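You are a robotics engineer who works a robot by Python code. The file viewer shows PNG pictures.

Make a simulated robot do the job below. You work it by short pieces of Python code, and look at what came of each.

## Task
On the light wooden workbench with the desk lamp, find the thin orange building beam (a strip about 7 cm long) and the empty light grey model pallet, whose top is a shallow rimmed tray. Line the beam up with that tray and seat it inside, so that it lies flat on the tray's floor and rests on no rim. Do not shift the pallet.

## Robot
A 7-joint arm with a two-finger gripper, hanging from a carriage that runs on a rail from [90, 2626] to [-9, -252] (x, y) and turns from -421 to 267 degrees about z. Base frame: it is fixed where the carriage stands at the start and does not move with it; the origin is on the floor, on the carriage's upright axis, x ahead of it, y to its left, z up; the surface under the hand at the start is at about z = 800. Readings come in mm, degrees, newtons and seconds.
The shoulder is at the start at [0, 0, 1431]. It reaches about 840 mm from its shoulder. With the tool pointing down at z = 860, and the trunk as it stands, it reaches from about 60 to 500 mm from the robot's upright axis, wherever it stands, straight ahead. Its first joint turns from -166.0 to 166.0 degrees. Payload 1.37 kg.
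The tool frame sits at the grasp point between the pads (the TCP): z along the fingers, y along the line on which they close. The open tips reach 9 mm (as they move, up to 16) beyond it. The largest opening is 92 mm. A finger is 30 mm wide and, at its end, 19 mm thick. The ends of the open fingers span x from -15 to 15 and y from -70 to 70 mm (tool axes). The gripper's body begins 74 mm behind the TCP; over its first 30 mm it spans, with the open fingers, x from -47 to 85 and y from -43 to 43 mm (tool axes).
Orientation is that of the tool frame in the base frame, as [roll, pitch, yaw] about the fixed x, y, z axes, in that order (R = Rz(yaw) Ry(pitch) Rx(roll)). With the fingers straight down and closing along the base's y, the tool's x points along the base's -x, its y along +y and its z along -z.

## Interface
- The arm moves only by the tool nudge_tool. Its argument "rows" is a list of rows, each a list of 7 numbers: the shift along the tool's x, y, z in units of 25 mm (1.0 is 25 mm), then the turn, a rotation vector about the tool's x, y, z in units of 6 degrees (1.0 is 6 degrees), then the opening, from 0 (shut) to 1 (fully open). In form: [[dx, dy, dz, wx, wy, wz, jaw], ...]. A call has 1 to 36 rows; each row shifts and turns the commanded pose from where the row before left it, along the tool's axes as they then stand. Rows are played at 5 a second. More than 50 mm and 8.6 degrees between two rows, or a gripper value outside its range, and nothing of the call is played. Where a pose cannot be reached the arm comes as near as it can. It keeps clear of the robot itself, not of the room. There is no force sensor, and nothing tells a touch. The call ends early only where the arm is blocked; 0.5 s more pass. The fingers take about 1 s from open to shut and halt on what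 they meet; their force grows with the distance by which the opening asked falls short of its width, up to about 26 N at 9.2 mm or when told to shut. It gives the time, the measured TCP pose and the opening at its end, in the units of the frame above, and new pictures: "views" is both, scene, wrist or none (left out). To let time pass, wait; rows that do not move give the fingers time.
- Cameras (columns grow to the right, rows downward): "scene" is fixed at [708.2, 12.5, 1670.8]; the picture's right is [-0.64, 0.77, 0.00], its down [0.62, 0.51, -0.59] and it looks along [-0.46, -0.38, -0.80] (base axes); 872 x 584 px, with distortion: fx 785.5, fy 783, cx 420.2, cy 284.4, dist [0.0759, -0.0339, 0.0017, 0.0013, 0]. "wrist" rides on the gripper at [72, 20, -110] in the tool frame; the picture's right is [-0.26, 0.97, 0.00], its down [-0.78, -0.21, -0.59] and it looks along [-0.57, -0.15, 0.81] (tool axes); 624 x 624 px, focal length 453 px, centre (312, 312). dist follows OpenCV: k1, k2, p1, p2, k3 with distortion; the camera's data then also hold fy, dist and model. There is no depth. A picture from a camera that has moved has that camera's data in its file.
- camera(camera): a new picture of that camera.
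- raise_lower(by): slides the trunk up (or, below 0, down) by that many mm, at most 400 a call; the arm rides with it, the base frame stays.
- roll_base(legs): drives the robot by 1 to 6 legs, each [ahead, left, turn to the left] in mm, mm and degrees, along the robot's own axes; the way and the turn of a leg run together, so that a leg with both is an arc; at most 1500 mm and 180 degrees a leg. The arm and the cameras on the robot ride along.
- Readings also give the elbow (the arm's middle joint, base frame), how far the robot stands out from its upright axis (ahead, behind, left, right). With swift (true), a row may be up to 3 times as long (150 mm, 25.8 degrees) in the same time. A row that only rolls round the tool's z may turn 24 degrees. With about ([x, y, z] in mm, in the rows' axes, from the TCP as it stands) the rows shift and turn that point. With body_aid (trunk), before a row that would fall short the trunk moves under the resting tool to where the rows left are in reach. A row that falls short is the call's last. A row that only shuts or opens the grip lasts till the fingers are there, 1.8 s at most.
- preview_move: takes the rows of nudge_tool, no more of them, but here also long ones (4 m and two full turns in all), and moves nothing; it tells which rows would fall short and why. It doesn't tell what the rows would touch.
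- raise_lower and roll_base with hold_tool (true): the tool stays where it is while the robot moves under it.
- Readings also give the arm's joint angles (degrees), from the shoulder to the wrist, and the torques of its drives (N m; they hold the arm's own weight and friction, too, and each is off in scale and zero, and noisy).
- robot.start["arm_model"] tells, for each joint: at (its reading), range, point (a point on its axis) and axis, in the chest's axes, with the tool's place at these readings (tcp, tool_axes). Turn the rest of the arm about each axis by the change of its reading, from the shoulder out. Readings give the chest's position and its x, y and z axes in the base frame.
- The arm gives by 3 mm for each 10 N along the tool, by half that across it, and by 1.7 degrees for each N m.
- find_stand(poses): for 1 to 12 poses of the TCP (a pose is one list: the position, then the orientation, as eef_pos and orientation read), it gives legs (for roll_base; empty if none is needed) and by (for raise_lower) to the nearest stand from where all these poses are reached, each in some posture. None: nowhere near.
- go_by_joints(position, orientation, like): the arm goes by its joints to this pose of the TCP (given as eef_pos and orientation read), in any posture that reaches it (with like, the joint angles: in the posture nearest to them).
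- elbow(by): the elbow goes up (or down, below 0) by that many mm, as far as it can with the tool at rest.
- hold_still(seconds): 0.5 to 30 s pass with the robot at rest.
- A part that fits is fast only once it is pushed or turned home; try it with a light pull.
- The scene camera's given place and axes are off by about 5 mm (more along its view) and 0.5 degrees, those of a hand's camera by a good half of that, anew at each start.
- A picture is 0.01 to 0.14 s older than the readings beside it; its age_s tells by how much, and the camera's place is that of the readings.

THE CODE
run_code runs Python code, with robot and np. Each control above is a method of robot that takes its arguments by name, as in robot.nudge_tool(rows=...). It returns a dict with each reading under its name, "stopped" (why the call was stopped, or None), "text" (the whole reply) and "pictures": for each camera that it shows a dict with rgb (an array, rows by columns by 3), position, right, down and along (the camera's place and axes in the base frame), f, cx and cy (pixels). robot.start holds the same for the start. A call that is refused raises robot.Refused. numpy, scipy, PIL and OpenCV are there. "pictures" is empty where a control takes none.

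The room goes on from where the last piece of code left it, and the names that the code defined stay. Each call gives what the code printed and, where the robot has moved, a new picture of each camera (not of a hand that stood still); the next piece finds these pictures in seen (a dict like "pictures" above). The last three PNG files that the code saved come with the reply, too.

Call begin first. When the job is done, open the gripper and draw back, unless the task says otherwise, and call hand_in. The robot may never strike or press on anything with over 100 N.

Request:
begin()

```text
The code runs in /workdir/runs/start0.
t: 0.0
eef_pos: [137.3, -357.8, 1030.2]
orientation: [-180.0, 0.0, 180.0]
gripper_width: 92.0
joint angles: [60.0, -4.6, 36.7, 82.8, 0.0, -114.9, -60.0]
joint torques: [-0.06, 7.76, 10.97, 8.0, -1.08, 0.05, -0.17]
elbow: [48.0, -87.0, 1161.5]
trunk travel left (down, up): [-550.0, 110.0]
robot x, y, heading: [1.6, 1.2, 0.0]
stands out: [334.0, 94.0, 94.0, 429.0]
chest position: [-0.1, -0.1, 1431.5]
chest axes: [[1.0, 0.0, 0.0], [0.0, 1.0, 0.0], [0.0, 0.0, 1.0]]
at 0 s; pictures: scene, wrist
```

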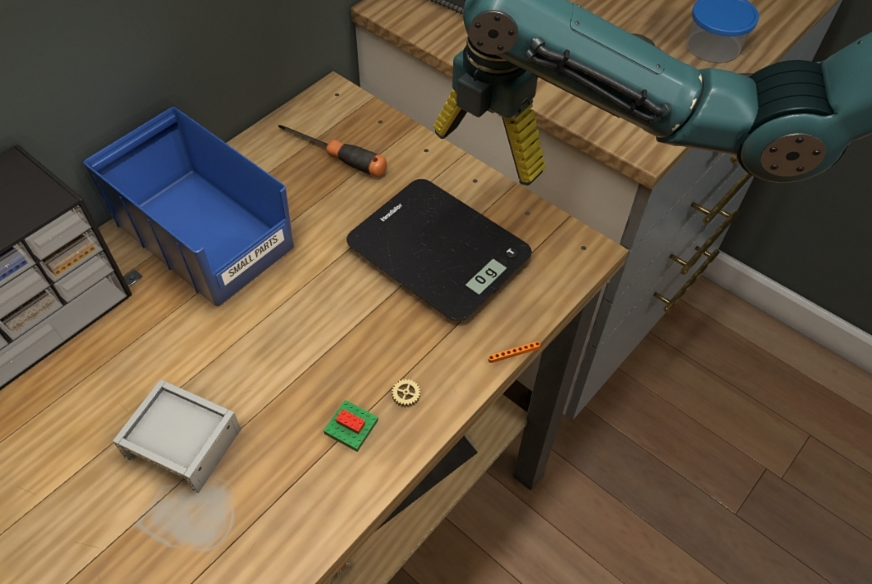

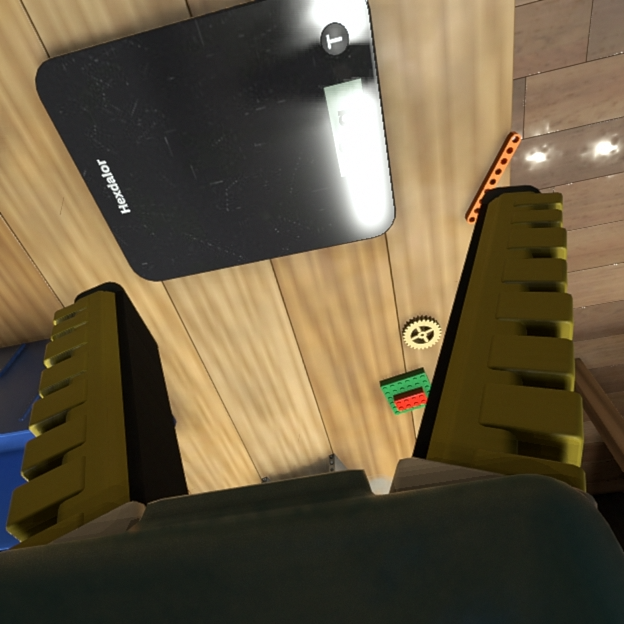

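```python
import numpy as np, cv2
from PIL import Image
s=robot.start
for k,v in s.items():
    if k!='pictures': print(k, v)
for c,p in s['pictures'].items():
    print(c,{k:(v if k!='rgb' else v.shape) for k,v in p.items()})
def crop(p,box,scale,name):
    im=Image.fromarray(p['rgb']).crop(box); im=im.resize((im.width*scale,im.height*scale),Image.BICUBIC); im.save(name)
crop(s['pictures']['scene'],(90,360,270,520),5,'a.png')
crop(s['pictures']['scene'],(460,310,580,390),7,'b.png')
```

```text
stopped None
text t: 0.0
eef_pos: [137.3, -357.8, 1030.2]
orientation: [-180.0, 0.0, 180.0]
gripper_width: 92.0
joint angles: [60.0, -4.6, 36.7, 82.8, 0.0, -114.9, -60.0]
joint torques: [-0.06, 7.76, 10.97, 8.0, -1.08, 0.05, -0.17]
elbow: [48.0, -87.0, 1161.5]
trunk travel left (down, up): [-550.0, 110.0]
robot x, y, heading: [1.6, 1.2, 0.0]
stands out: [334.0, 94.0, 94.0, 429.0]
chest position: [-0.1, -0.1, 1431.5]
chest axes: [[1.0, 0.0, 0.0], [0.0, 1.0, 0.0], [0.0, 0.0, 1.0]]
t 0.0
eef_pos [137.3, -357.8, 1030.2]
orientation [-180.0, 0.0, 180.0]
gripper_width 92.0
joint angles [60.0, -4.6, 36.7, 82.8, 0.0, -114.9, -60.0]
joint torques [-0.06, 7.76, 10.97, 8.0, -1.08, 0.05, -0.17]
elbow [48.0, -87.0, 1161.5]
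trunk travel left (down, up) [-550.0, 110.0]
robot x, y, heading [1.6, 1.2, 0.0]
stands out [334.0, 94.0, 94.0, 429.0]
chest position [-0.1, -0.1, 1431.5]
chest axes [[1.0, 0.0, 0.0], [0.0, 1.0, 0.0], [0.0, 0.0, 1.0]]
arm_model {'at': [60.03, -4.61, 36.7, 82.76, 0.0, -114.86, -60.04], 'range': [[-164.0, 164.0], [-66.0, 124.0], [-26.0, 95.0], [2.0, 147.0], [-164.0, 164.0], [-115.0, 115.0], [-172.0, 172.0]], 'point': [[0.0, 0.0, 98.3], [0.0, 0.0, 0.0], [-6.3, 10.8, -155.4], [50.0, -86.6, -268.8], [99.5, -172.7, -261.4], [137.0, -358.5, -178.2], [137.0, -358.5, -248.2]], 'axis': [[0.0, 0.0, -1.0], [-0.8663, -0.4995, 0.0], [-0.8663, -0.4995, 0.0], [-0.8663, -0.4995, 0.0], [0.4532, -0.7861, 0.4203], [-0.8663, -0.4995, 0.0], [-0.0001, 0.0, -1.0]], 'slides': [False, False, False, False, False, False, False], 'tcp': [137.0, -358.5, -401.2], 'tool_axes': [[-1.0, 0.0, 0.0001], [0.0, 1.0, 0.0], [-0.0001, 0.0, -1.0]]}
scene {'position': array([ 708.2,   12.5, 1670.8]), 'right': array([-0.6359,  0.7717,  0.    ]), 'down': array([ 0.6212,  0.5119, -0.5934]), 'along': array([-0.458 , -0.3774, -0.8049]), 'f': 785.5, 'cx': 420.2, 'cy': 284.4, 'fy': 783.0, 'dist': array([ 0.0759, -0.0339,  0.0017,  0.0013,  0.    ]), 'model': 'radial', 'age_s': 0.032, 'rgb': (584, 872, 3)}
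wrist {'position': array([  66.7, -338.1, 1138.9]), 'right': array([2.616e-01, 9.652e-01, 1.000e-04]), 'down': array([ 0.7803, -0.2115,  0.5886]), 'along': array([ 0.5682, -0.1538, -0.8084]), 'f': 452.8, 'cx': 312.0, 'cy': 312.0, 'age_s': 0.042, 'rgb': (624, 624, 3)}
at 0 s; pictures: a.png, b.png
```

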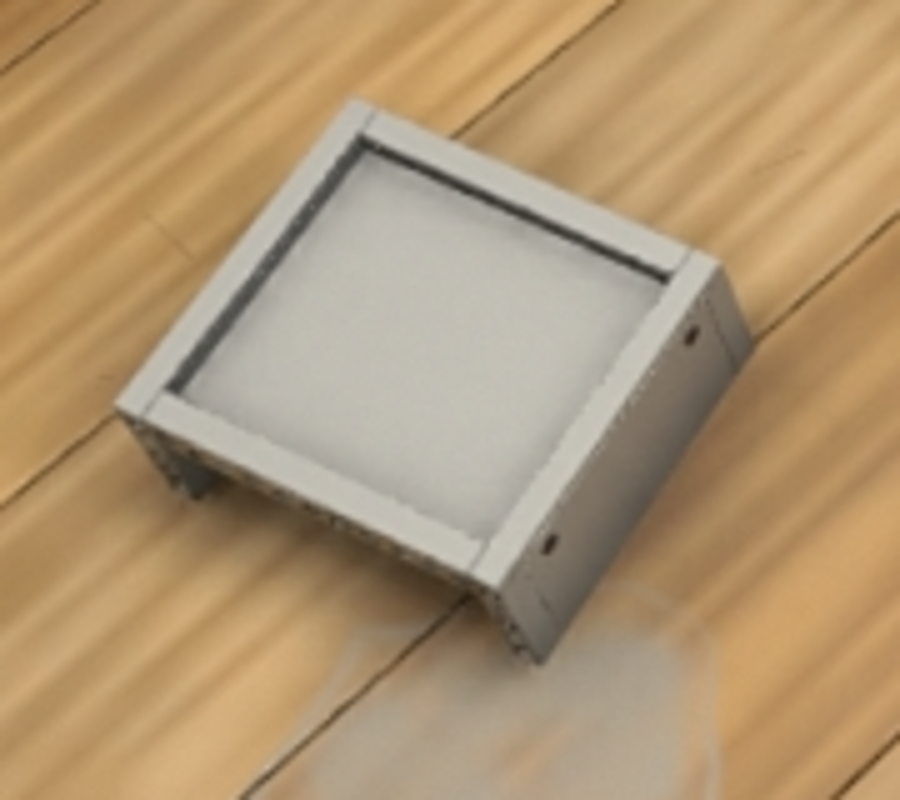

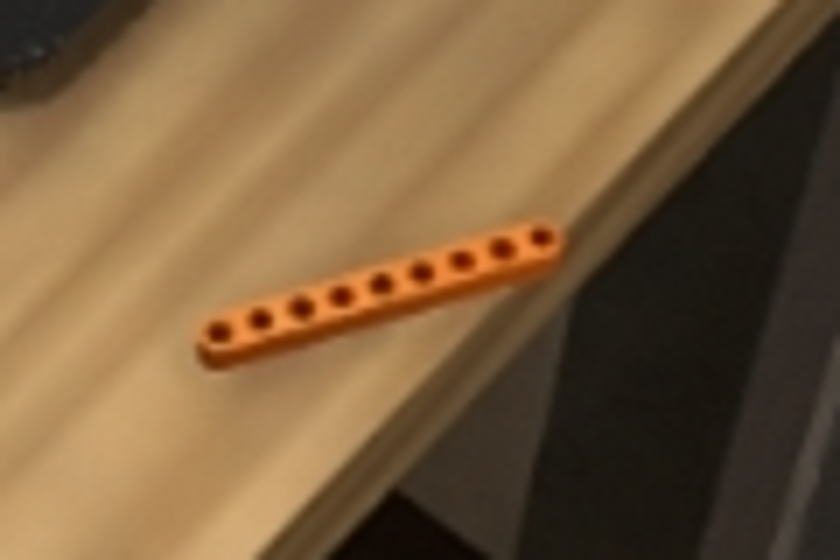

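```python
from scipy.spatial.transform import Rotation as Rot
def ray(p,u,v):
    fy=p.get('fy',p['f'])
    if 'dist' in p:
        K=np.array([[p['f'],0,p['cx']],[0,fy,p['cy']],[0,0,1]])
        x,y=cv2.undistortPoints(np.array([[[u,v]]],float),K,np.array(p['dist'],float))[0,0]
    else:
        x,y=(u-p['cx'])/p['f'],(v-p['cy'])/fy
    d=x*np.array(p['right'])+y*np.array(p['down'])+np.array(p['along'])
    return np.array(p['position'],float),d/np.linalg.norm(d)
def onz(p,u,v,z):
    o,d=ray(p,u,v); return o+d*(z-o[2])/d[2]
def proj(p,X):
    X=np.atleast_2d(X).astype(float)-p['position']
    c=np.stack([X@p['right'],X@p['down'],X@p['along']],1)
    fy=p.get('fy',p['f'])
    K=np.array([[p['f'],0,p['cx']],[0,fy,p['cy']],[0,0,1]])
    return cv2.projectPoints(c,np.zeros(3),np.zeros(3),K,np.array(p.get('dist',np.zeros(5)),float))[0][:,0]
def tri(obs):
    A=np.zeros((3,3));b=np.zeros(3)
    rs=[ray(*o) for o in obs]
    for o,d in rs:
        M=np.eye(3)-np.outer(d,d);A+=M;b+=M@o
    X=np.linalg.solve(A,b)
    return X,[np.linalg.norm(np.cross(X-o,d)) for o,d in rs]
np.set_printoptions(precision=2,suppress=True)
S0=s['pictures']['scene'];W0=s['pictures']['wrist']
a=(460+218/7,310+331/7);b=(460+542/7,310+237/7)
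print(tri([(S0,*a),(W0,472,217)]),tri([(S0,*b),(W0,515.5,138)]))
print(tri([(S0,406,391),(W0,422,332)]))
for z in (800,804):print(onz(S0,*a,z),onz(S0,*b,z))
for z in (830,840):
  print([onz(S0,90+u/5,360+v/5,z) for u,v in [(355,97),(722,262),(497,590),(115,405)]])
  print([onz(S0,90+u/5,360+v/5,z) for u,v in [(362,133),(672,272),(478,543),(165,390)]])
print([onz(S0,90+u/5,360+v/5,800) for u,v in [(757,345),(540,665),(190,500)]])
print([onz(S0,u,v,800) for u,v in [(628,252),(333,71),(325,583)]])
```

```text
(array([ 246.11, -252.45,  800.83]), [np.float64(1.8333646071703973), np.float64(1.8333646071703846)]) (array([ 191.8 , -218.29,  800.85]), [np.float64(2.021304764687054), np.float64(2.0213047646869824)])
(array([ 353.15, -305.49,  801.31]), [np.float64(2.027244503648651), np.float64(2.0272445036485927)])
[ 244.85 -251.06  800.  ] [ 190.1  -216.86  800.  ]
[ 246.98 -249.85  804.  ] [ 192.48 -215.81  804.  ]
[array([ 540.11, -533.12,  830.  ]), array([ 514.58, -431.41,  830.  ]), array([ 601.04, -409.52,  830.  ]), array([ 626.3 , -511.61,  830.  ])]
[array([ 545.44, -524.01,  830.  ]), array([ 523.75, -438.54,  830.  ]), array([ 596.44, -421.4 ,  830.  ]), array([ 616.87, -505.84,  830.  ])]
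[array([ 542.1 , -526.63,  840.  ]), array([ 516.89, -426.13,  840.  ]), array([ 602.31, -404.5 ,  840.  ]), array([ 627.27, -505.37,  840.  ])]
[array([ 547.37, -517.63,  840.  ]), array([ 525.94, -433.18,  840.  ]), array([ 597.77, -416.24,  840.  ]), array([ 617.95, -499.67,  840.  ])]
[array([ 517.44, -424.16,  800.  ]), array([ 602.84, -403.1 ,  800.  ]), array([ 627.4 , -497.12,  800.  ])]
[array([ -18.01, -205.77,  800.  ]), array([ -44.04, -801.11,  800.  ]), array([ 583.05, -222.24,  800.  ])]
at 0 s; pictures: none, as the robot has not moved
```

```python
def Rof(o): return Rot.from_euler('xyz',o,degrees=True).as_matrix()
def eul(R): return Rot.from_matrix(R).as_euler('xyz',degrees=True)
def Rdown(yaw,lean=0):
    # lean: rotation about tool y; positive => tool z leans to +x tool
    return Rof([180,0,yaw])@Rot.from_euler('y',lean,degrees=True).as_matrix()
for yaw,lean in [(104,0),(-76,0),(104,-10),(104,-20),(-76,10),(-76,20)]:
    R=Rdown(yaw,lean)
    try:
        r=robot.find_stand(poses=[[570,-468,845,*eul(R)],[570,-468,900,*eul(R)]])
        print(yaw,lean,R[:,2],r['text'])
    except Exception as e: print(yaw,lean,e)
print(robot.find_stand(poses=[[219,-235,812,*eul(Rdown(148))]])['text'])
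```

```text
104 0 [ 0.  0. -1.] legs: None
by: None
-76 0 [-0. -0. -1.] legs: None
by: None
104 -10 [ 0.04 -0.17 -0.98] legs: None
by: None
104 -20 [ 0.08 -0.33 -0.94] legs: [[-8.6, -249.2, 0.0]]
by: -300.0
-76 10 [ 0.04 -0.17 -0.98] legs: None
by: None
-76 20 [ 0.08 -0.33 -0.94] legs: [[-8.6, -249.2, 0.0]]
by: -300.0
legs: [[-1.2, -33.5, 0.0]]
by: 0.0
at 0 s; pictures: scene, wrist
```

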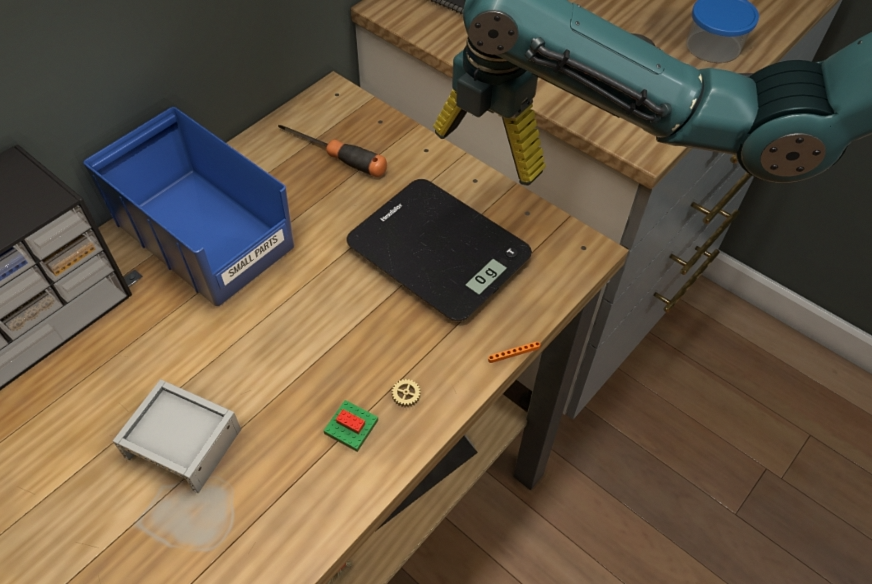

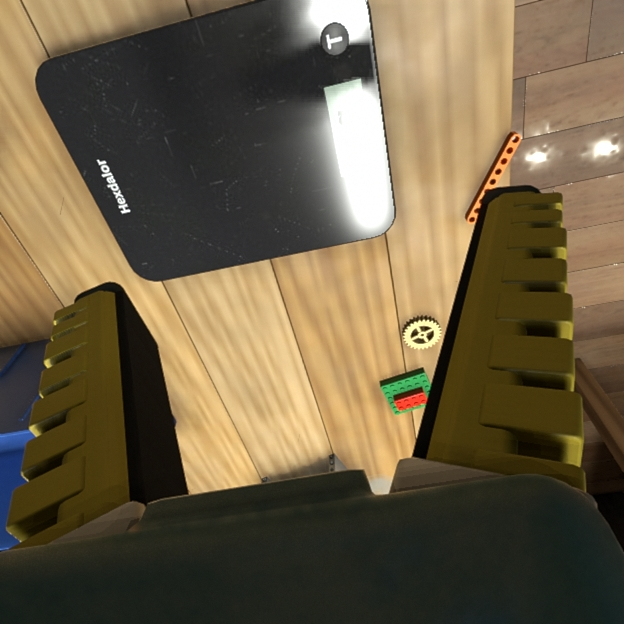

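```python
from scipy.optimize import least_squares
AM=s['arm_model']; q0=np.array(AM['at']); rng=np.array(AM['range'])
PT=np.array(AM['point']);AX=np.array(AM['axis']);AX=AX/np.linalg.norm(AX,axis=1)[:,None]
T0=np.array(AM['tcp']);R0=np.array(AM['tool_axes']).T
def fk(q,chest):
    R=np.eye(3);t=np.zeros(3);pts=[]
    for i in range(7):
        pts.append(R@PT[i]+t+chest)
        Ri=Rot.from_rotvec(AX[i]*np.radians(q[i]-q0[i])).as_matrix()
        ti=PT[i]-Ri@PT[i]
        t=R@ti+t;R=R@Ri
    return R@T0+t+chest,R@R0,np.array(pts)
def ik(p,R,chest,qi):
    def f(q):
        P,Q,_=fk(q,chest)
        return np.r_[P-p,200*Rot.from_matrix(Q@R.T).as_rotvec(),0.002*(q-qi)]
    r=least_squares(f,np.clip(qi,rng[:,0]+1.1,rng[:,1]-1.1),bounds=(rng[:,0]+1,rng[:,1]-1))
    return r.x,np.linalg.norm(r.fun[:6])
for yaw,lean in [(104,0),(104,-10),(104,-15),(104,-20)]:
  for cz in (1100,1150,1200,1250):
    ch=np.array([-9,-250,cz]);R=Rdown(yaw,lean)
    out=[]
    for p in ([570,-468,845],[562,-460,845],[562,-460,890]):
        best=min((ik(np.array(p),R,ch,np.array([20,70,10,20,j5,-90,j7])) for j5 in (0,) for j7 in (-90,90)),key=lambda a:a[1])
        out.append(best)
    print(yaw,lean,cz,[round(o[1],1) for o in out],out[1][0])
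```

```text
104 0 1100 [np.float64(5.0), np.float64(0.0), np.float64(0.0)] [ 14.49  77.98   1.69  16.     0.   -95.67  61.5 ]
104 0 1150 [np.float64(8.1), np.float64(1.3), np.float64(0.0)] [ 14.48  82.26 -12.67  19.54  -0.01 -88.87  61.51]
104 0 1200 [np.float64(14.0), np.float64(7.2), np.float64(1.7)] [ 14.41  77.56 -12.67  19.52  -0.1  -82.92  61.59]
104 0 1250 [np.float64(22.7), np.float64(15.9), np.float64(7.9)] [ 14.31  72.88 -12.67  19.5   -0.22 -76.44  61.73]
104 -10 1100 [np.float64(0.0), np.float64(0.0), np.float64(0.0)] [ 11.24  60.01  18.48  24.22  -9.13 -98.31  63.08]
104 -10 1150 [np.float64(0.0), np.float64(0.0), np.float64(0.0)] [ 11.24  58.45  14.75  23.32  -9.04 -92.2   64.06]
104 -10 1200 [np.float64(1.2), np.float64(0.0), np.float64(0.0)] [ 11.24  61.02   7.51  19.51  -9.09 -83.82  65.4 ]
104 -10 1250 [np.float64(10.3), np.float64(3.6), np.float64(0.0)] [ 11.22  72.26 -12.67  17.67  -9.48 -72.45  67.2 ]
104 -15 1100 [np.float64(0.0), np.float64(0.0), np.float64(0.0)] [  9.63  55.25  20.76  28.49 -13.85 -98.12  63.63]
104 -15 1150 [np.float64(0.0), np.float64(0.0), np.float64(0.0)] [  9.62  53.37  17.26  27.76 -13.72 -92.21  65.09]
104 -15 1200 [np.float64(0.0), np.float64(0.0), np.float64(0.0)] [  9.62  54.41  11.76  24.36 -13.78 -84.57  66.96]
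104 -15 1250 [np.float64(5.1), np.float64(0.0), np.float64(0.0)] [  9.64  63.48  -1.7   16.82 -14.35 -72.99  69.89]
104 -20 1100 [np.float64(0.0), np.float64(0.0), np.float64(0.0)] [  8.05  51.44  21.95  32.12 -18.63 -97.33  64.21]
104 -20 1150 [np.float64(0.0), np.float64(0.0), np.float64(0.0)] [  8.05  49.51  18.45  31.42 -18.48 -91.52  66.17]
104 -20 1200 [np.float64(0.0), np.float64(0.0), np.float64(0.0)] [  8.05  50.    13.48  28.25 -18.57 -84.26  68.6 ]
104 -20 1250 [np.float64(0.7), np.float64(0.0), np.float64(0.0)] [  8.07  55.19   4.87  21.23 -19.21 -74.38  72.01]
at 0 s; pictures: none, as the robot has not moved
```

```python
last=dict(s); JAW=1.0
def pose(r=None):
    r=r or last
    return np.array(r['eef_pos'],float),Rof(r['orientation'])
def show(r):
    print('t',r['t'],'pos',r['eef_pos'],'ori',r['orientation'],'w',r['gripper_width'],'stop',r['stopped'])
    print('   q',r['joint angles'],'tau',r['joint torques'],'elbow',r['elbow'],'chest',r['chest position'])
def rows_between(p0,Ra,p1,Rb,jaw,step=20,astep=4):
    rv=Rot.from_matrix(Ra.T@Rb).as_rotvec()
    n=int(max(1,np.ceil(np.linalg.norm(p1-p0)/step),np.ceil(np.degrees(np.linalg.norm(rv))/astep)))
    rows=[]
    for i in range(n):
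        Ri=Ra@Rot.from_rotvec(rv*i/n).as_matrix()
        d=Ri.T@((p1-p0)/n)
        rows.append([*(d/25),*(np.degrees(rv)/n/6),jaw])
    return [[float(x) for x in r] for r in rows]
def play(rows,views=None,quiet=False,**kw):
    global last
    for i in range(0,len(rows),36):
        a=dict(rows=rows[i:i+36],**kw)
        if views and i+36>=len(rows): a['views']=views
        last=robot.nudge_tool(**a)
        if last['stopped']: print('STOPPED',last['text']);break
    if not quiet: show(last)
    return last
def move(p,R=None,jaw=None,step=20,astep=4,views=None,quiet=False,**kw):
    global JAW
    if jaw is not None: JAW=jaw
    p0,Ra=pose()
    R=Ra if R is None else R
    return play(rows_between(p0,Ra,np.array(p,float),R,JAW,step,astep),views,quiet,**kw)
def prev(p,R):
    p0,Ra=pose()
    print(robot.preview_move(rows=rows_between(p0,Ra,np.array(p,float),R,JAW,45,8))['text'])
def grip(j,n=2,views=None,quiet=False):
    global JAW
    JAW=j
    return play([[0,0,0,0,0,0,float(j)]]*n,views,quiet)
r=grip(0,2,'both')
Sc,Wc=r['pictures']['scene'],r['pictures']['wrist']
crop(Sc,(400,40,580,220),5,'a.png')
crop(S0,(400,40,580,220),5,'b.png')
print(r['text'])
```

```text
t 1.4 pos [137.1, -357.7, 1029.9] ori [-180.0, 0.0, 180.0] w 0.0 stop None
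   q [60.0, -4.6, 36.7, 82.7, 0.0, -114.8, -60.1] tau [-0.11, 7.61, 11.02, 8.1, -1.05, 0.04, -0.16] elbow [48.0, -87.0, 1161.5] chest [-0.1, -0.1, 1431.5]
t: 1.4
eef_pos: [137.1, -357.7, 1029.9]
orientation: [-180.0, 0.0, 180.0]
gripper_width: 0.0
joint angles: [60.0, -4.6, 36.7, 82.7, 0.0, -114.8, -60.1]
joint torques: [-0.11, 7.61, 11.02, 8.1, -1.05, 0.04, -0.16]
elbow: [48.0, -87.0, 1161.5]
joints allow a turn about the tool's z of: [230.0, -110.0]
trunk travel left (down, up): [-550.0, 110.0]
robot x, y, heading: [1.6, 1.2, 0.0]
stands out: [334.0, 94.0, 94.0, 404.0]
chest position: [-0.1, -0.1, 1431.5]
chest axes: [[1.0, 0.0, 0.0], [0.0, 1.0, 0.0], [0.0, 0.0, 1.0]]
at 1 s; pictures: scene, wrist, a.png, b.png
```

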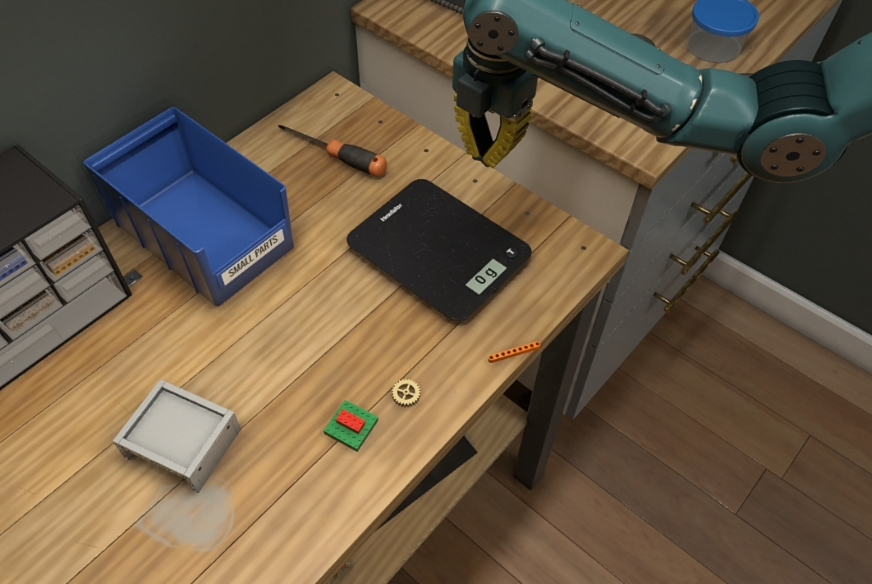

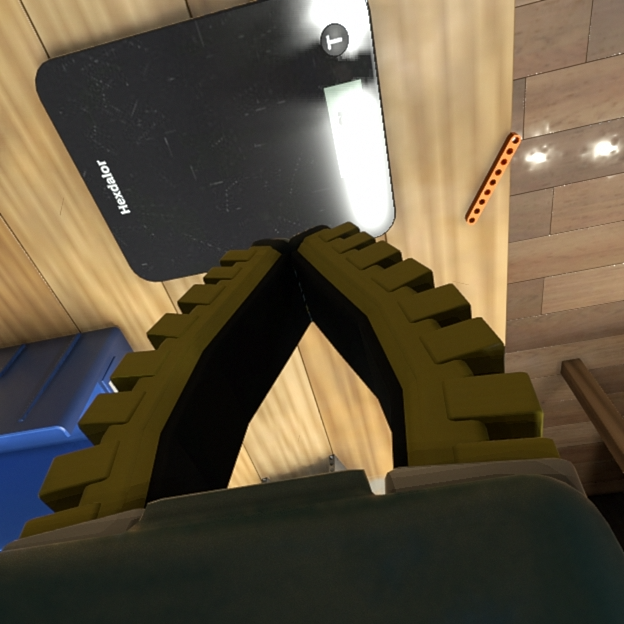

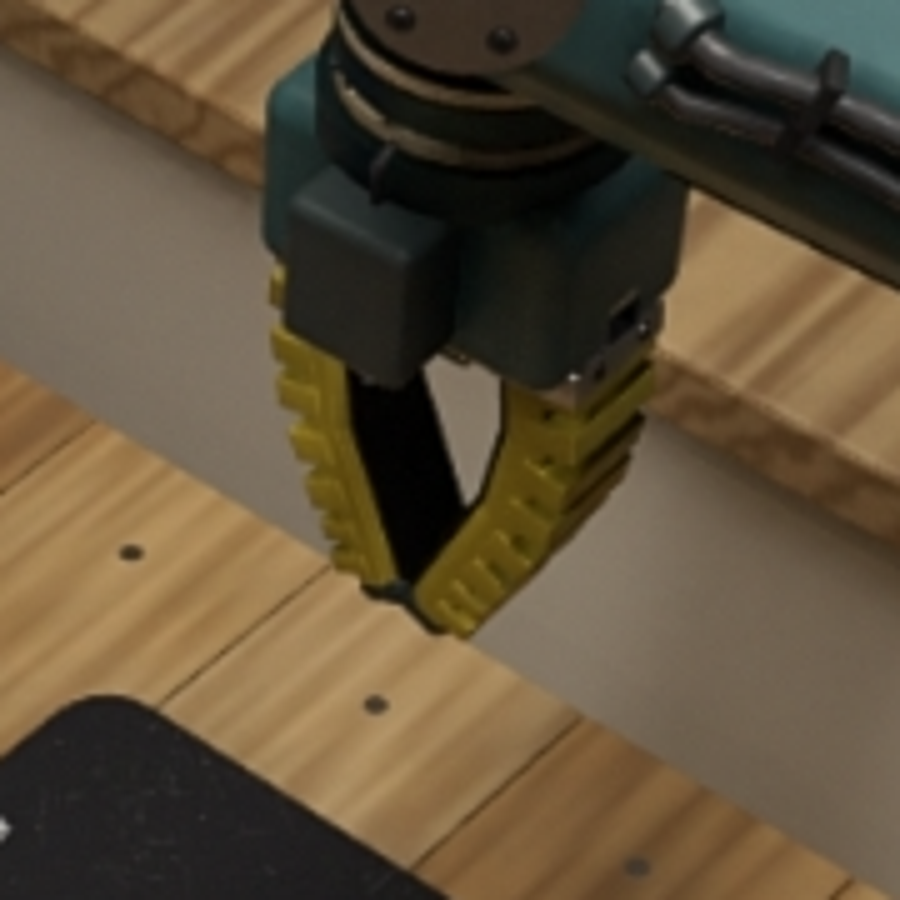

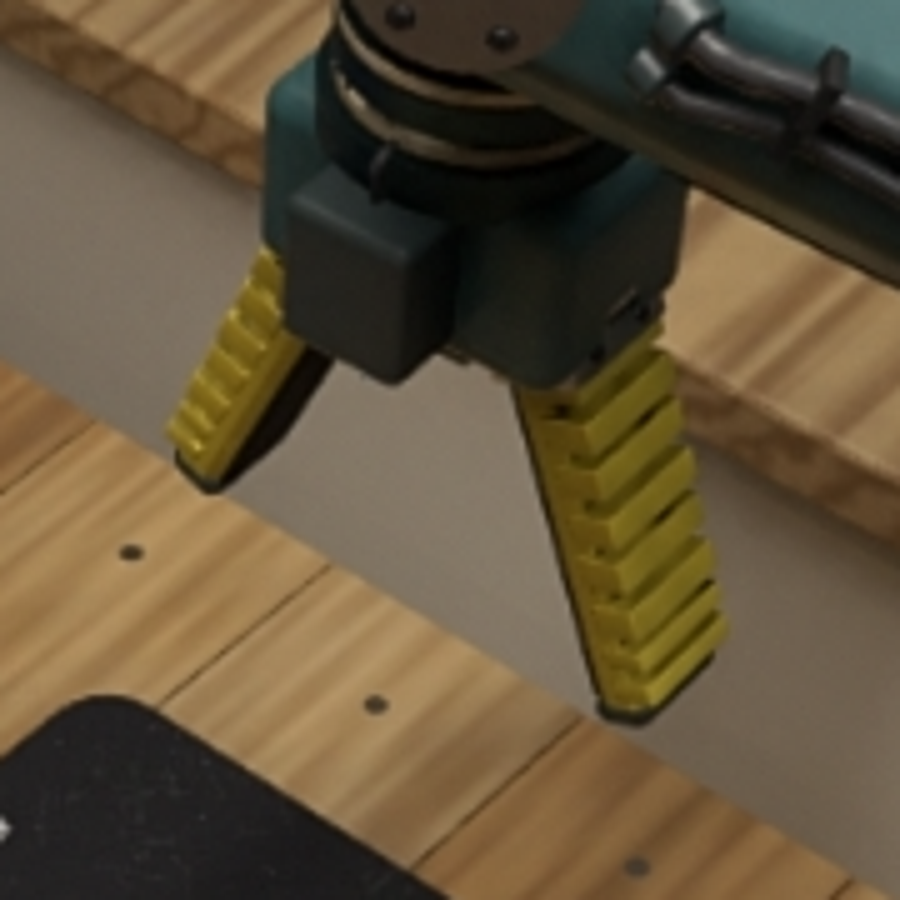

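```python
def rect_tool(r,p,x=15,yr=(-80,80),zr=(-40,30),sc=6,gain=2.0):
    P,R=pose(r)
    ys=np.arange(yr[0],yr[1],1/sc);zs=np.arange(zr[0],zr[1],1/sc)
    Y,Z=np.meshgrid(ys,zs)
    X=np.stack([np.full(Y.size,x),Y.ravel(),Z.ravel()],1)@R.T+P
    uv=proj(p,X).reshape(*Y.shape,2).astype(np.float32)
    im=cv2.remap(p['rgb'],uv[...,0],uv[...,1],cv2.INTER_CUBIC)
    im=(255*(im/255.)**(1/gain)).astype(np.uint8).copy()
    for y in range(int(np.ceil(yr[0]/10))*10,yr[1],10):
        u=int((y-yr[0])*sc);cv2.line(im,(u,0),(u,im.shape[0]),(0,255,255) if y==0 else (120,120,255),1);cv2.putText(im,str(y),(u+2,12),0,0.4,(255,255,255),1)
    for z in range(int(np.ceil(zr[0]/10))*10,zr[1],10):
        v=int((z-zr[0])*sc);cv2.line(im,(0,v),(im.shape[1],v),(0,255,255) if z==0 else (120,120,255),1);cv2.putText(im,str(z),(2,v-2),0,0.4,(255,255,255),1)
    return im
FP={0:(r,Wc)}
for j in (0.08,0.16,0.25,0.35):
    r=grip(j,2,'wrist',quiet=True);print(j,r['gripper_width'],r['eef_pos']);FP[j]=(r,r['pictures']['wrist'])
ims=[rect_tool(*FP[j],yr=(-50,50),zr=(-20,30),sc=8) for j in FP]+[rect_tool(s,W0,yr=(-90,10),zr=(-20,30),sc=8)]
Image.fromarray(np.vstack([np.hstack(ims[0:2]),np.hstack(ims[2:4]),np.hstack(ims[4:6])])).save('a.png')
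```

```text
0.08 9.3 [137.1, -357.7, 1029.8]
0.16 15.7 [137.0, -357.7, 1029.8]
0.25 24.0 [137.0, -357.7, 1029.7]
0.35 32.9 [137.0, -357.7, 1029.7]
at 5 s; pictures: scene, wrist, a.png
```

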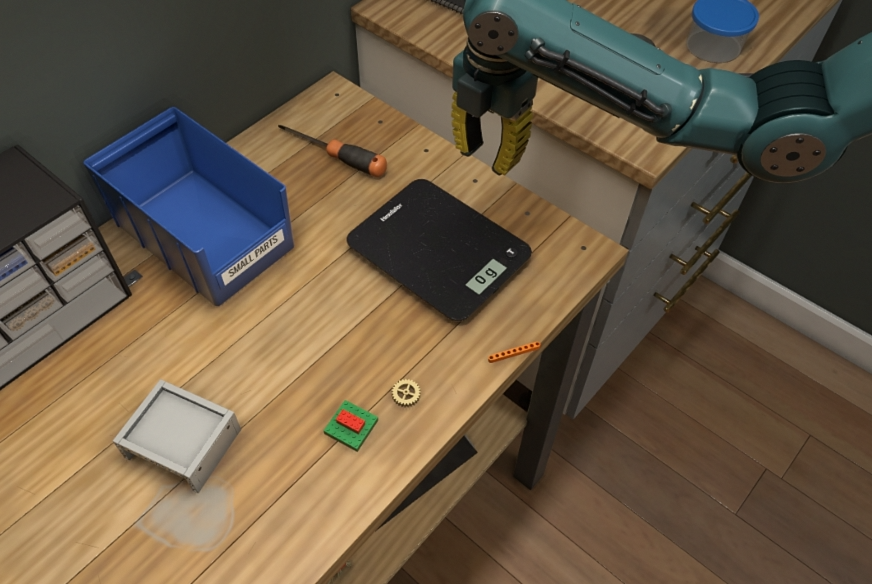

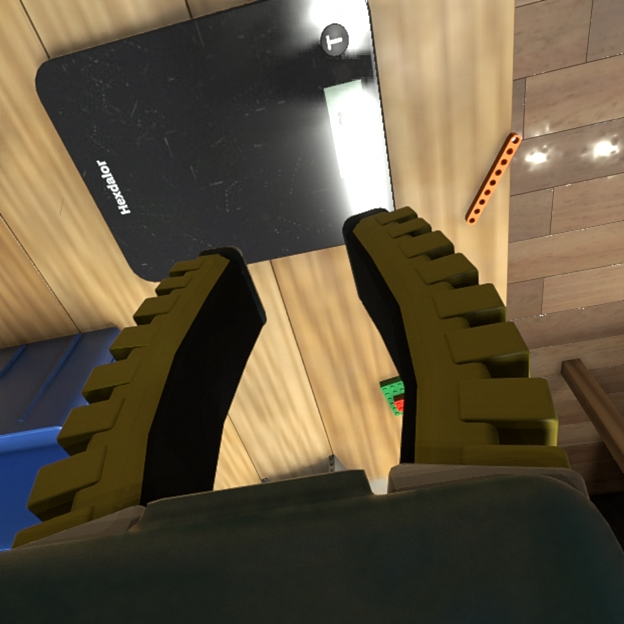

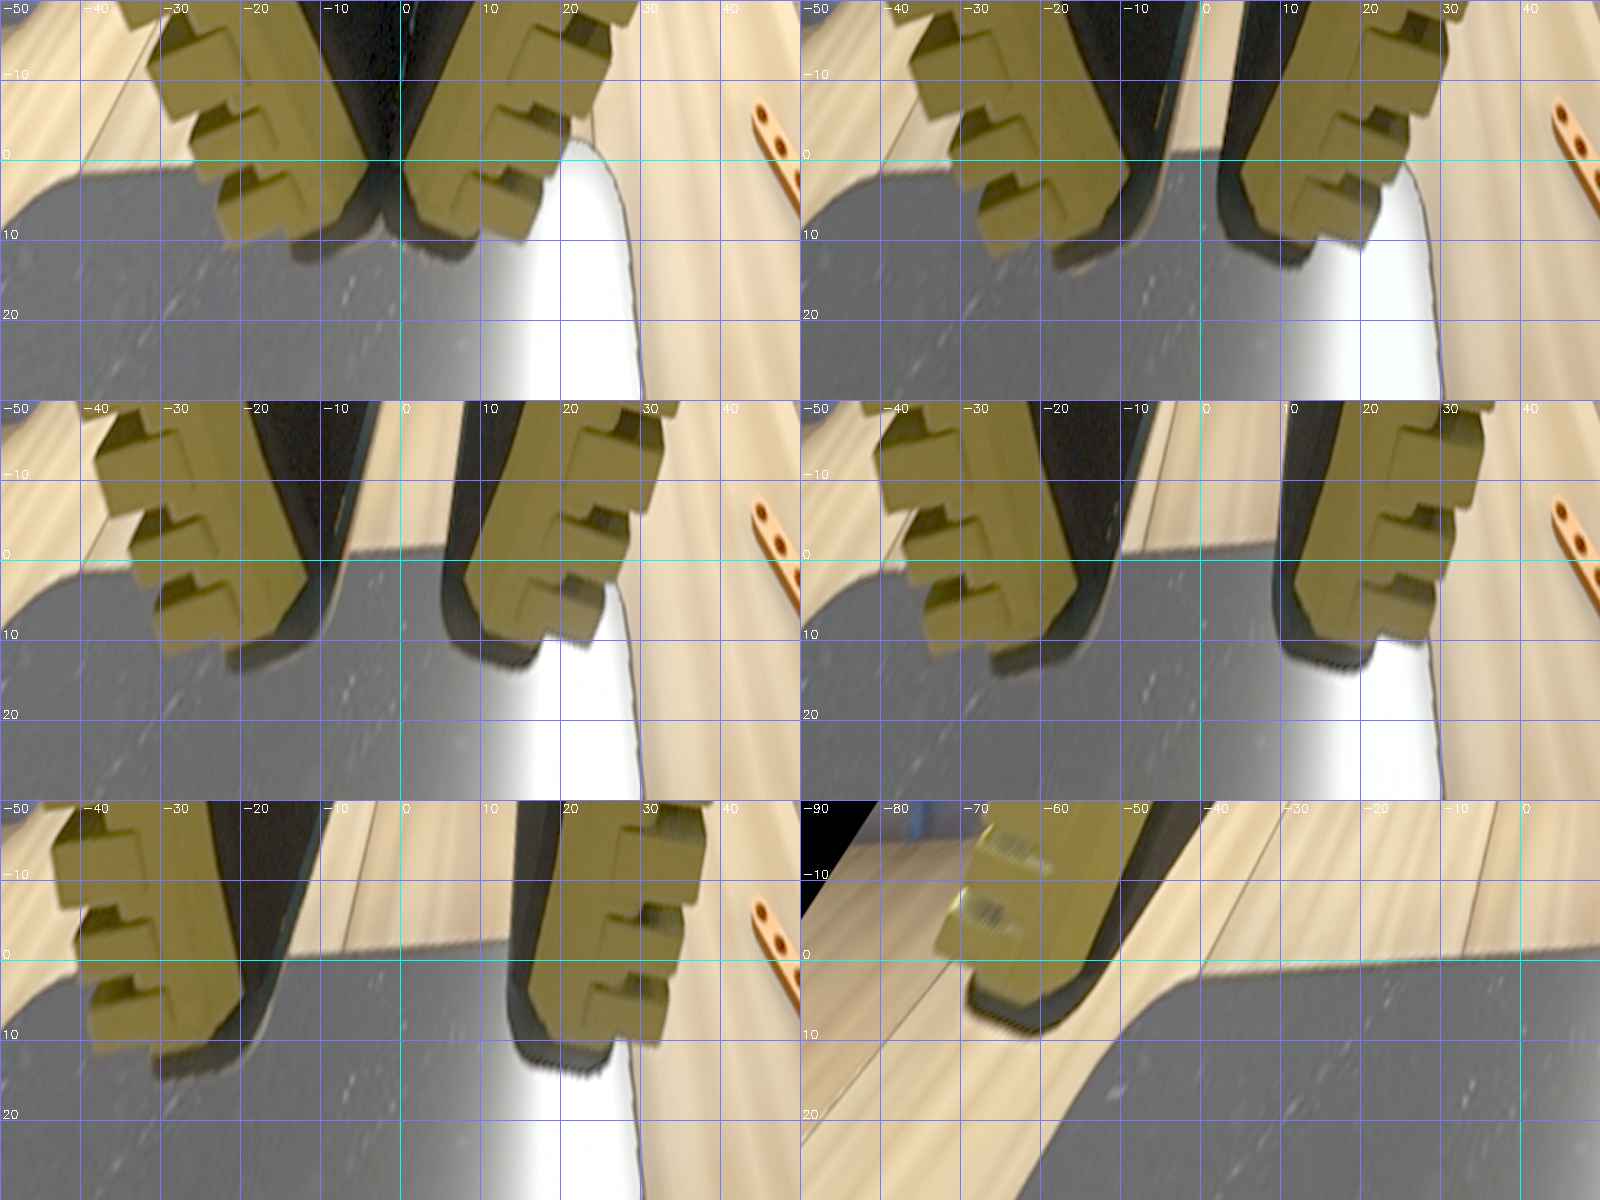

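```python
last=robot.roll_base(legs=[[-8.6,-249.2,0]]);show(last);print(last['text'])
ch=np.array(last['chest position']);qn=np.array(last['joint angles'])
for yaw in (148,-32):
  for cz in (1431,1500):
    for z in (812,870,950):
        q,e=ik(np.array([219,-235,z]),Rdown(yaw),np.array([ch[0],ch[1],cz]),qn if yaw>0 else qn+[0,0,0,0,0,0,170]);print(yaw,cz,z,q,round(e,1))
```

```text
t 6.5 pos [127.3, -599.7, 1030.0] ori [-180.0, -0.1, 179.9] w 32.9 stop None
   q [60.0, -4.6, 36.7, 82.7, 0.0, -114.9, -60.0] tau [-0.37, 7.32, 11.42, 8.19, -1.11, 0.11, -0.19] elbow [42.0, -327.4, 1162.2] chest [-9.1, -240.4, 1430.7]
t: 6.5
eef_pos: [127.3, -599.7, 1030.0]
orientation: [-180.0, -0.1, 179.9]
gripper_width: 32.9
joint angles: [60.0, -4.6, 36.7, 82.7, 0.0, -114.9, -60.0]
joint torques: [-0.37, 7.32, 11.42, 8.19, -1.11, 0.11, -0.19]
elbow: [42.0, -327.4, 1162.2]
trunk travel left (down, up): [-550.0, 110.0]
robot x, y, heading: [-9.9, -236.9, -0.0]
stands out: [334.0, 94.0, 94.0, 404.0]
chest position: [-9.1, -240.4, 1430.7]
chest axes: [[1.0, -0.0015, 0.0], [0.0015, 1.0, 0.0], [0.0, 0.0, 1.0]]
148 1431 812 [-16.71 -27.59  20.65  84.1    0.01 -77.17  48.7 ] 0.0
148 1431 870 [-16.71 -32.69  25.31  94.88   0.01 -87.51  48.7 ] 0.0
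148 1431 950 [ -16.71  -36.46   31.13  107.24    0.01 -101.92   48.7 ] 0.0
148 1500 812 [-16.71 -18.36  13.77  68.66   0.01 -64.08  48.7 ] 0.0
148 1500 870 [-16.71 -26.37  19.68  81.86   0.01 -75.17  48.7 ] 0.0
148 1500 950 [-16.71 -33.43  26.13  96.75   0.01 -89.46  48.7 ] 0.0
-32 1431 812 [ 12.03 -48.34  94.     3.    27.97 -45.93 171.  ] 87.2
-32 1431 870 [ 16.05 -65.    94.    33.96  24.83 -60.24 171.  ] 99.8
-32 1431 950 [ 18.89 -65.    94.    49.75  21.94 -81.59 171.  ] 116.1
-32 1500 812 [  9.68 -33.36  72.78   3.    30.1  -38.47 171.  ] 79.9
-32 1500 870 [ 11.52 -49.37  94.     3.    28.45 -43.71 171.  ] 85.5
-32 1500 950 [ 16.57 -65.    94.    36.06  24.35 -63.29 171.  ] 101.7
at 6 s; pictures: scene, wrist
```

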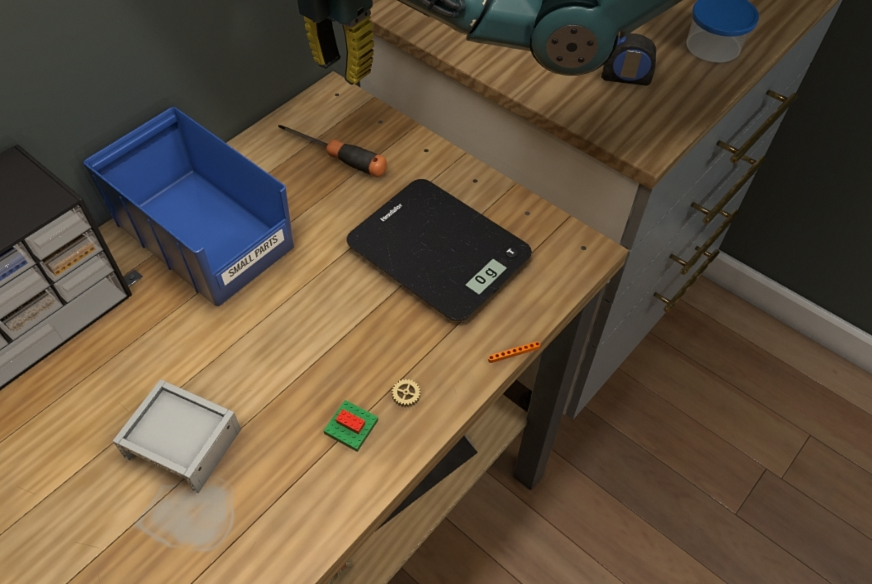

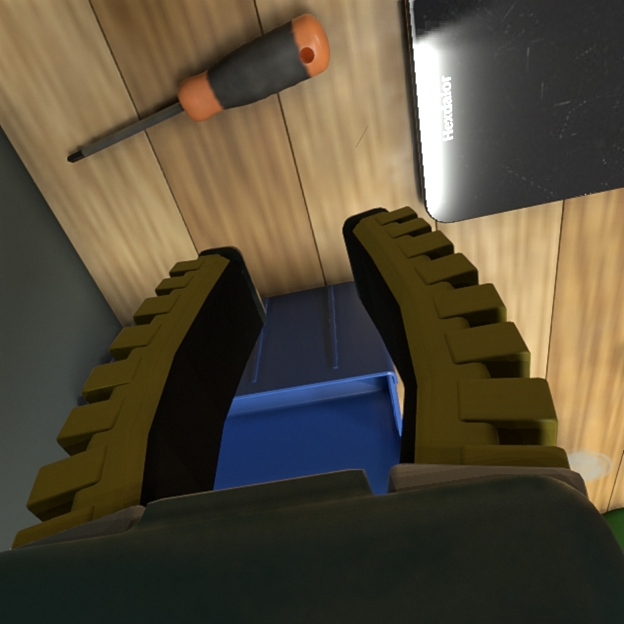

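```python
b0=onz(S0,573,418,0);print(b0,[onz(S0,653,186,z) for z in (800,850,900,950)])
last=robot.roll_base(legs=[[0,-11,0]]);show(last)
prev(np.array([300,-400,1000]),Rdown(170))
move([300,-400,1000],Rdown(170),jaw=1.0,step=30)
r=move([219,-235,930],Rdown(148),step=25,views='both')
OBS=[(r,r['pictures']['wrist'])]
```

```text
[-169.41 -248.54    0.  ] [array([-152.72, -243.06,  800.  ]), array([-103.29, -228.38,  850.  ]), array([ -53.86, -213.71,  900.  ]), array([  -4.42, -199.04,  950.  ])]
t 7.2 pos [127.6, -607.1, 1028.6] ori [179.9, -0.1, 179.9] w 32.9 stop None
   q [60.0, -4.6, 36.7, 82.7, 0.0, -114.9, -60.0] tau [0.03, 7.41, 11.22, 8.47, -1.12, 0.15, -0.11] elbow [43.2, -334.0, 1164.1] chest [-7.9, -248.3, 1430.6]
every row is in reach
t 9.6 pos [301.7, -402.0, 999.0] ori [-179.9, -0.3, 170.2] w 92.0 stop None
   q [16.0, -13.5, 36.5, 88.2, -0.2, -111.5, -6.4] tau [0.46, 5.79, 10.76, 8.23, -1.03, 0.09, -0.2] elbow [49.2, -263.7, 1149.4] chest [-7.9, -248.3, 1430.6]
t 11.6 pos [217.6, -231.9, 930.4] ori [179.8, 0.4, 147.9] w 92.0 stop None
   q [-20.3, -37.7, 31.6, 104.0, -0.4, -97.5, 52.4] tau [0.37, 0.64, 7.78, 8.56, -1.05, 0.09, -0.2] elbow [-79.7, -274.2, 1147.4] chest [-7.9, -248.3, 1430.6]
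at 12 s; pictures: scene, wrist
```

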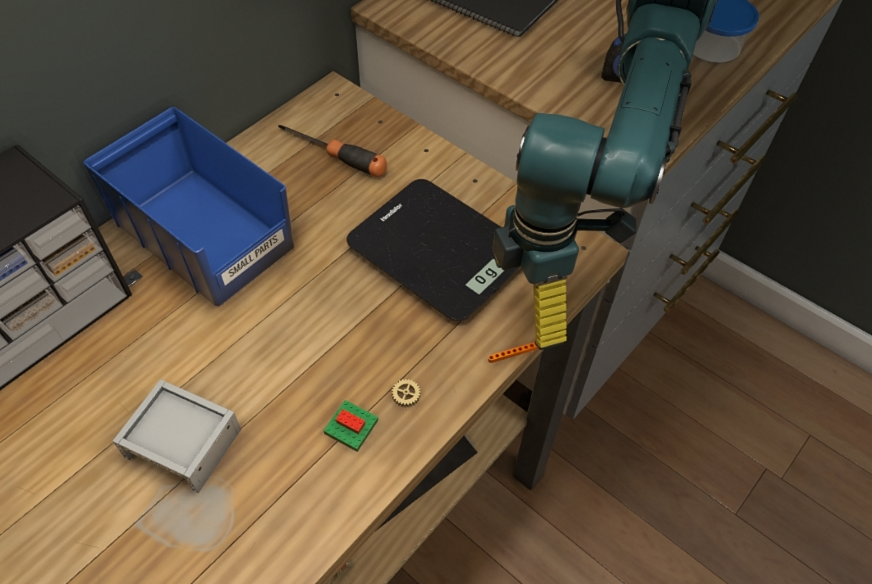

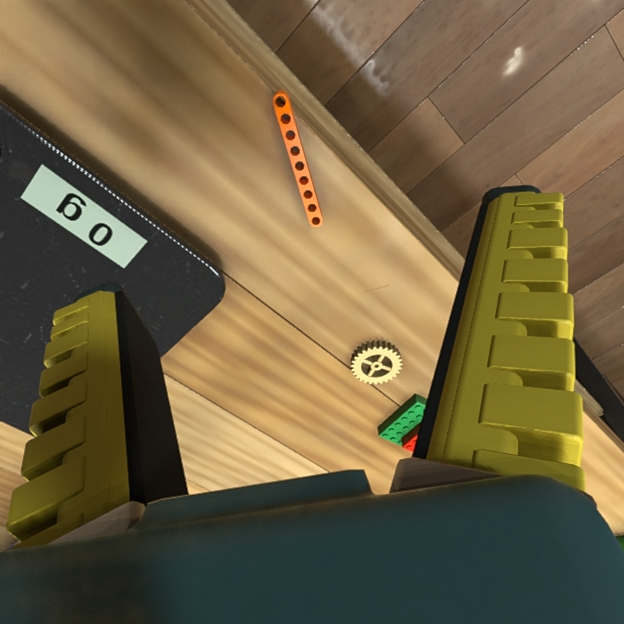

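```python
def look(p,R,**kw):
    move(p,R,quiet=True,**kw)
    r=play([[0,0,0,0,0,0,JAW]],views='wrist');OBS.append((r,r['pictures']['wrist']));return r
look([219,-235,865],Rdown(148))
look([219,-235,865],Rdown(200),astep=7)
look([219,-215,865],Rdown(238),astep=7)
look([219,-235,865],Rdown(100),astep=7)
Image.fromarray(np.vstack([np.hstack([OBS[1][1]['rgb'],OBS[2][1]['rgb']]),np.hstack([OBS[3][1]['rgb'],OBS[4][1]['rgb']])])).save('a.png')
```

```text
t 13.0 pos [218.6, -235.6, 867.7] ori [-179.9, -0.3, 147.7] w 92.0 stop None
   q [-18.6, -33.0, 25.9, 94.0, 0.2, -87.0, 50.6] tau [-0.36, 0.93, 7.12, 8.62, -1.2, 0.12, -0.13] elbow [-73.7, -274.6, 1141.2] chest [-7.9, -248.2, 1430.6]
t 15.4 pos [219.5, -234.5, 863.0] ori [-179.7, 0.2, -159.7] w 92.0 stop None
   q [-19.0, -32.7, 25.8, 93.1, -0.2, -86.0, -1.5] tau [0.08, 1.05, 7.16, 8.19, -1.14, 0.04, -0.13] elbow [-72.6, -269.9, 1140.7] chest [-7.9, -248.2, 1430.6]
t 17.3 pos [220.5, -216.4, 864.2] ori [179.9, 0.0, -122.3] w 92.0 stop None
   q [-23.4, -32.3, 26.2, 92.6, 0.0, -86.6, -34.6] tau [0.42, 1.33, 6.98, 8.37, -1.15, 0.0, -0.09] elbow [-68.5, -274.5, 1140.1] chest [-7.9, -248.2, 1430.6]
t 22.0 pos [216.4, -235.9, 866.1] ori [180.0, -0.1, 100.2] w 92.0 stop None
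   q [-19.0, -33.8, 27.0, 92.9, 0.1, -86.1, 98.5] tau [-0.26, 1.27, 7.21, 8.0, -1.17, 0.06, -0.24] elbow [-76.6, -269.4, 1145.2] chest [-7.9, -248.2, 1430.6]
at 22 s; pictures: scene, wrist, a.png
```

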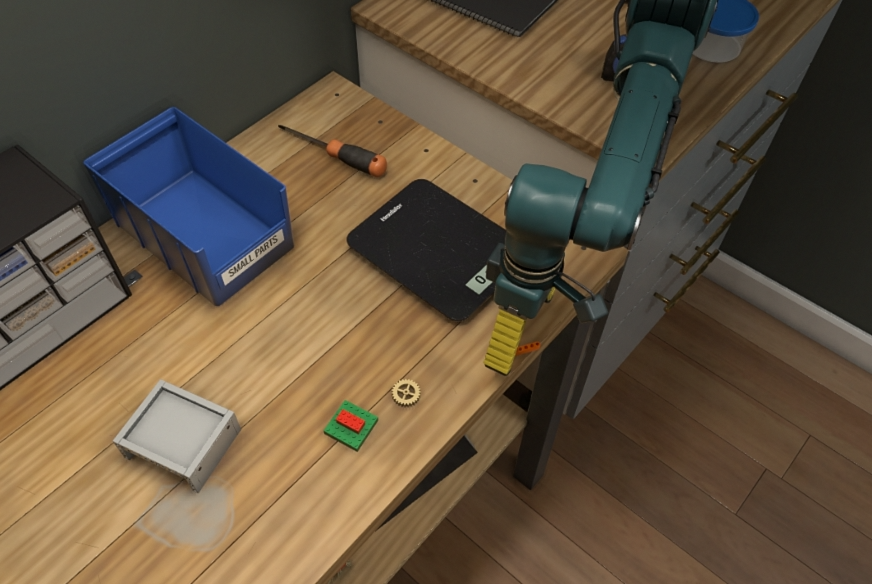

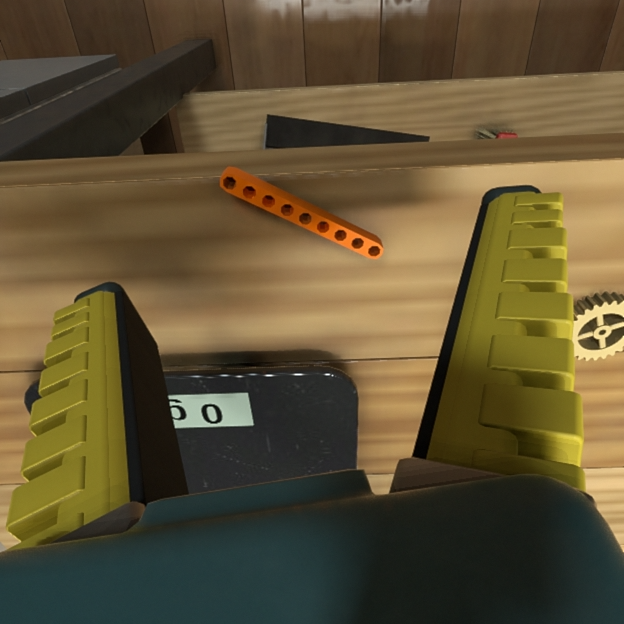

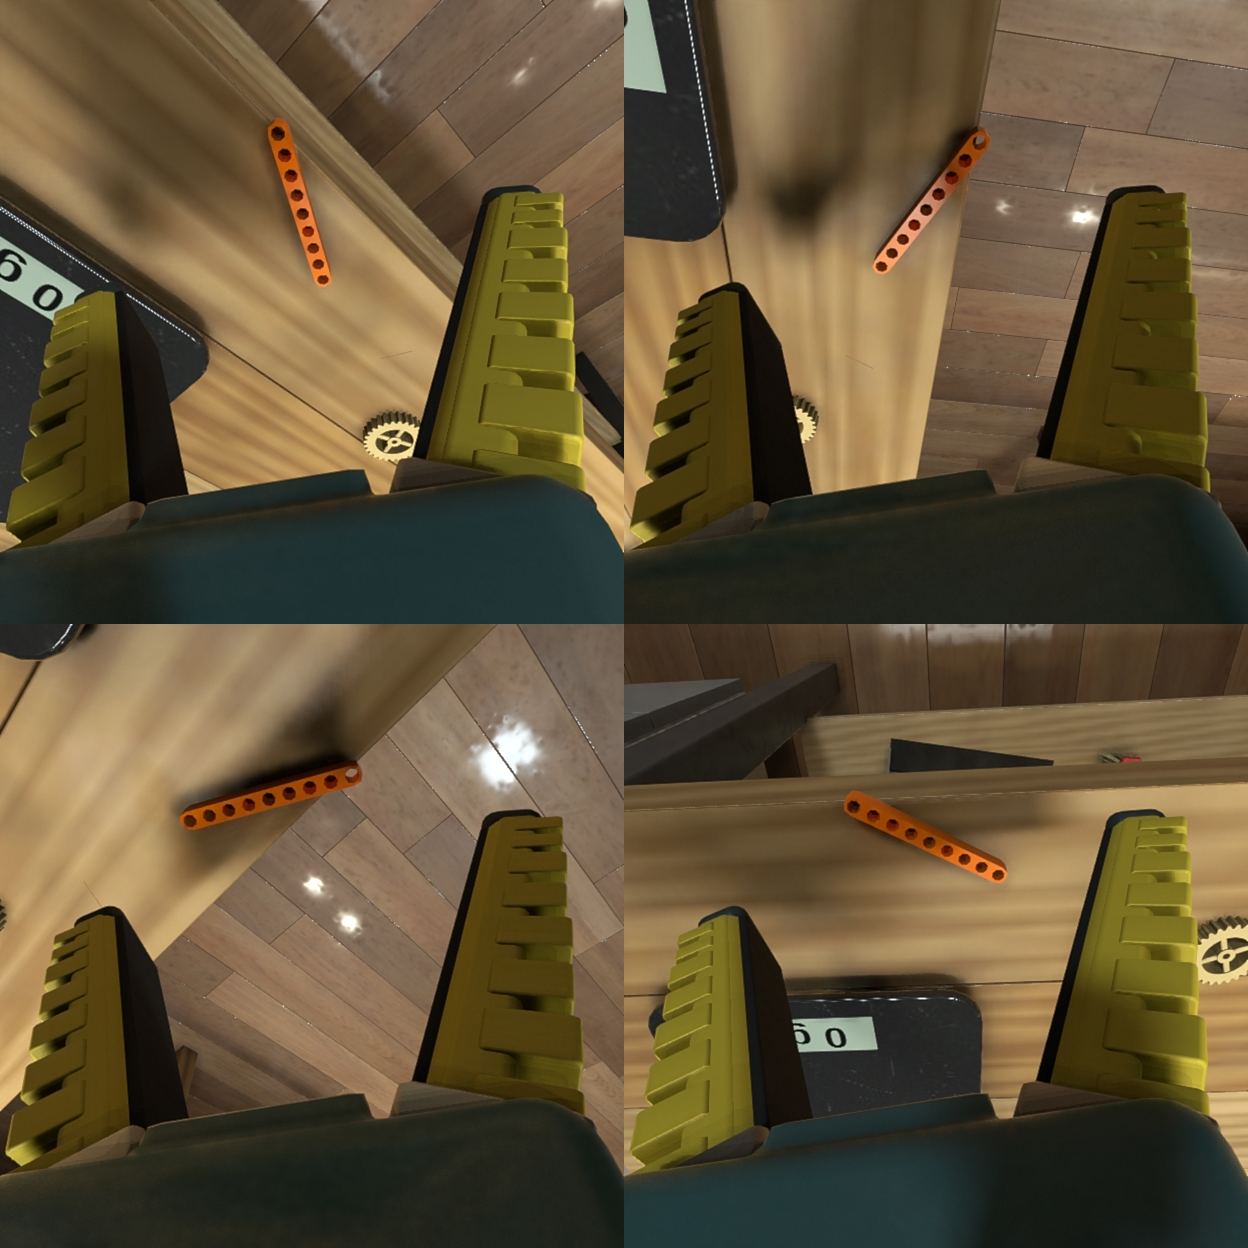

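```python
def cr(p,c,half,sc):
    x0,y0=c[0]-half,c[1]-half
    im=Image.fromarray(p['rgb']).crop((x0,y0,x0+2*half,y0+2*half));return np.array(im.resize((2*half*sc,2*half*sc),Image.BICUBIC))
C=[(300,160),(300,200),(310,200),(272,170),(300,212)]
Image.fromarray(np.hstack([cr(OBS[i][1],C[i],100,4) for i in (1,2)])).save('a.png')
Image.fromarray(np.hstack([cr(OBS[i][1],C[i],100,4) for i in (3,4)])).save('b.png')
for r,p in OBS:
    P,R=pose(r);print(R.T@(p['position']-P),R.T@p['along'],p['age_s'])
```

```text
[  70.81   22.65 -110.22] [-0.57 -0.16  0.81] 0.02
[  73.08   19.63 -108.45] [-0.57 -0.15  0.81] 0.042
[  70.18   19.66 -110.05] [-0.57 -0.15  0.81] 0.02
[  70.15   18.9  -110.37] [-0.57 -0.15  0.81] 0.028
[  73.81   21.68 -107.87] [-0.57 -0.15  0.81] 0.016
at 22 s; pictures: a.png, b.png
```

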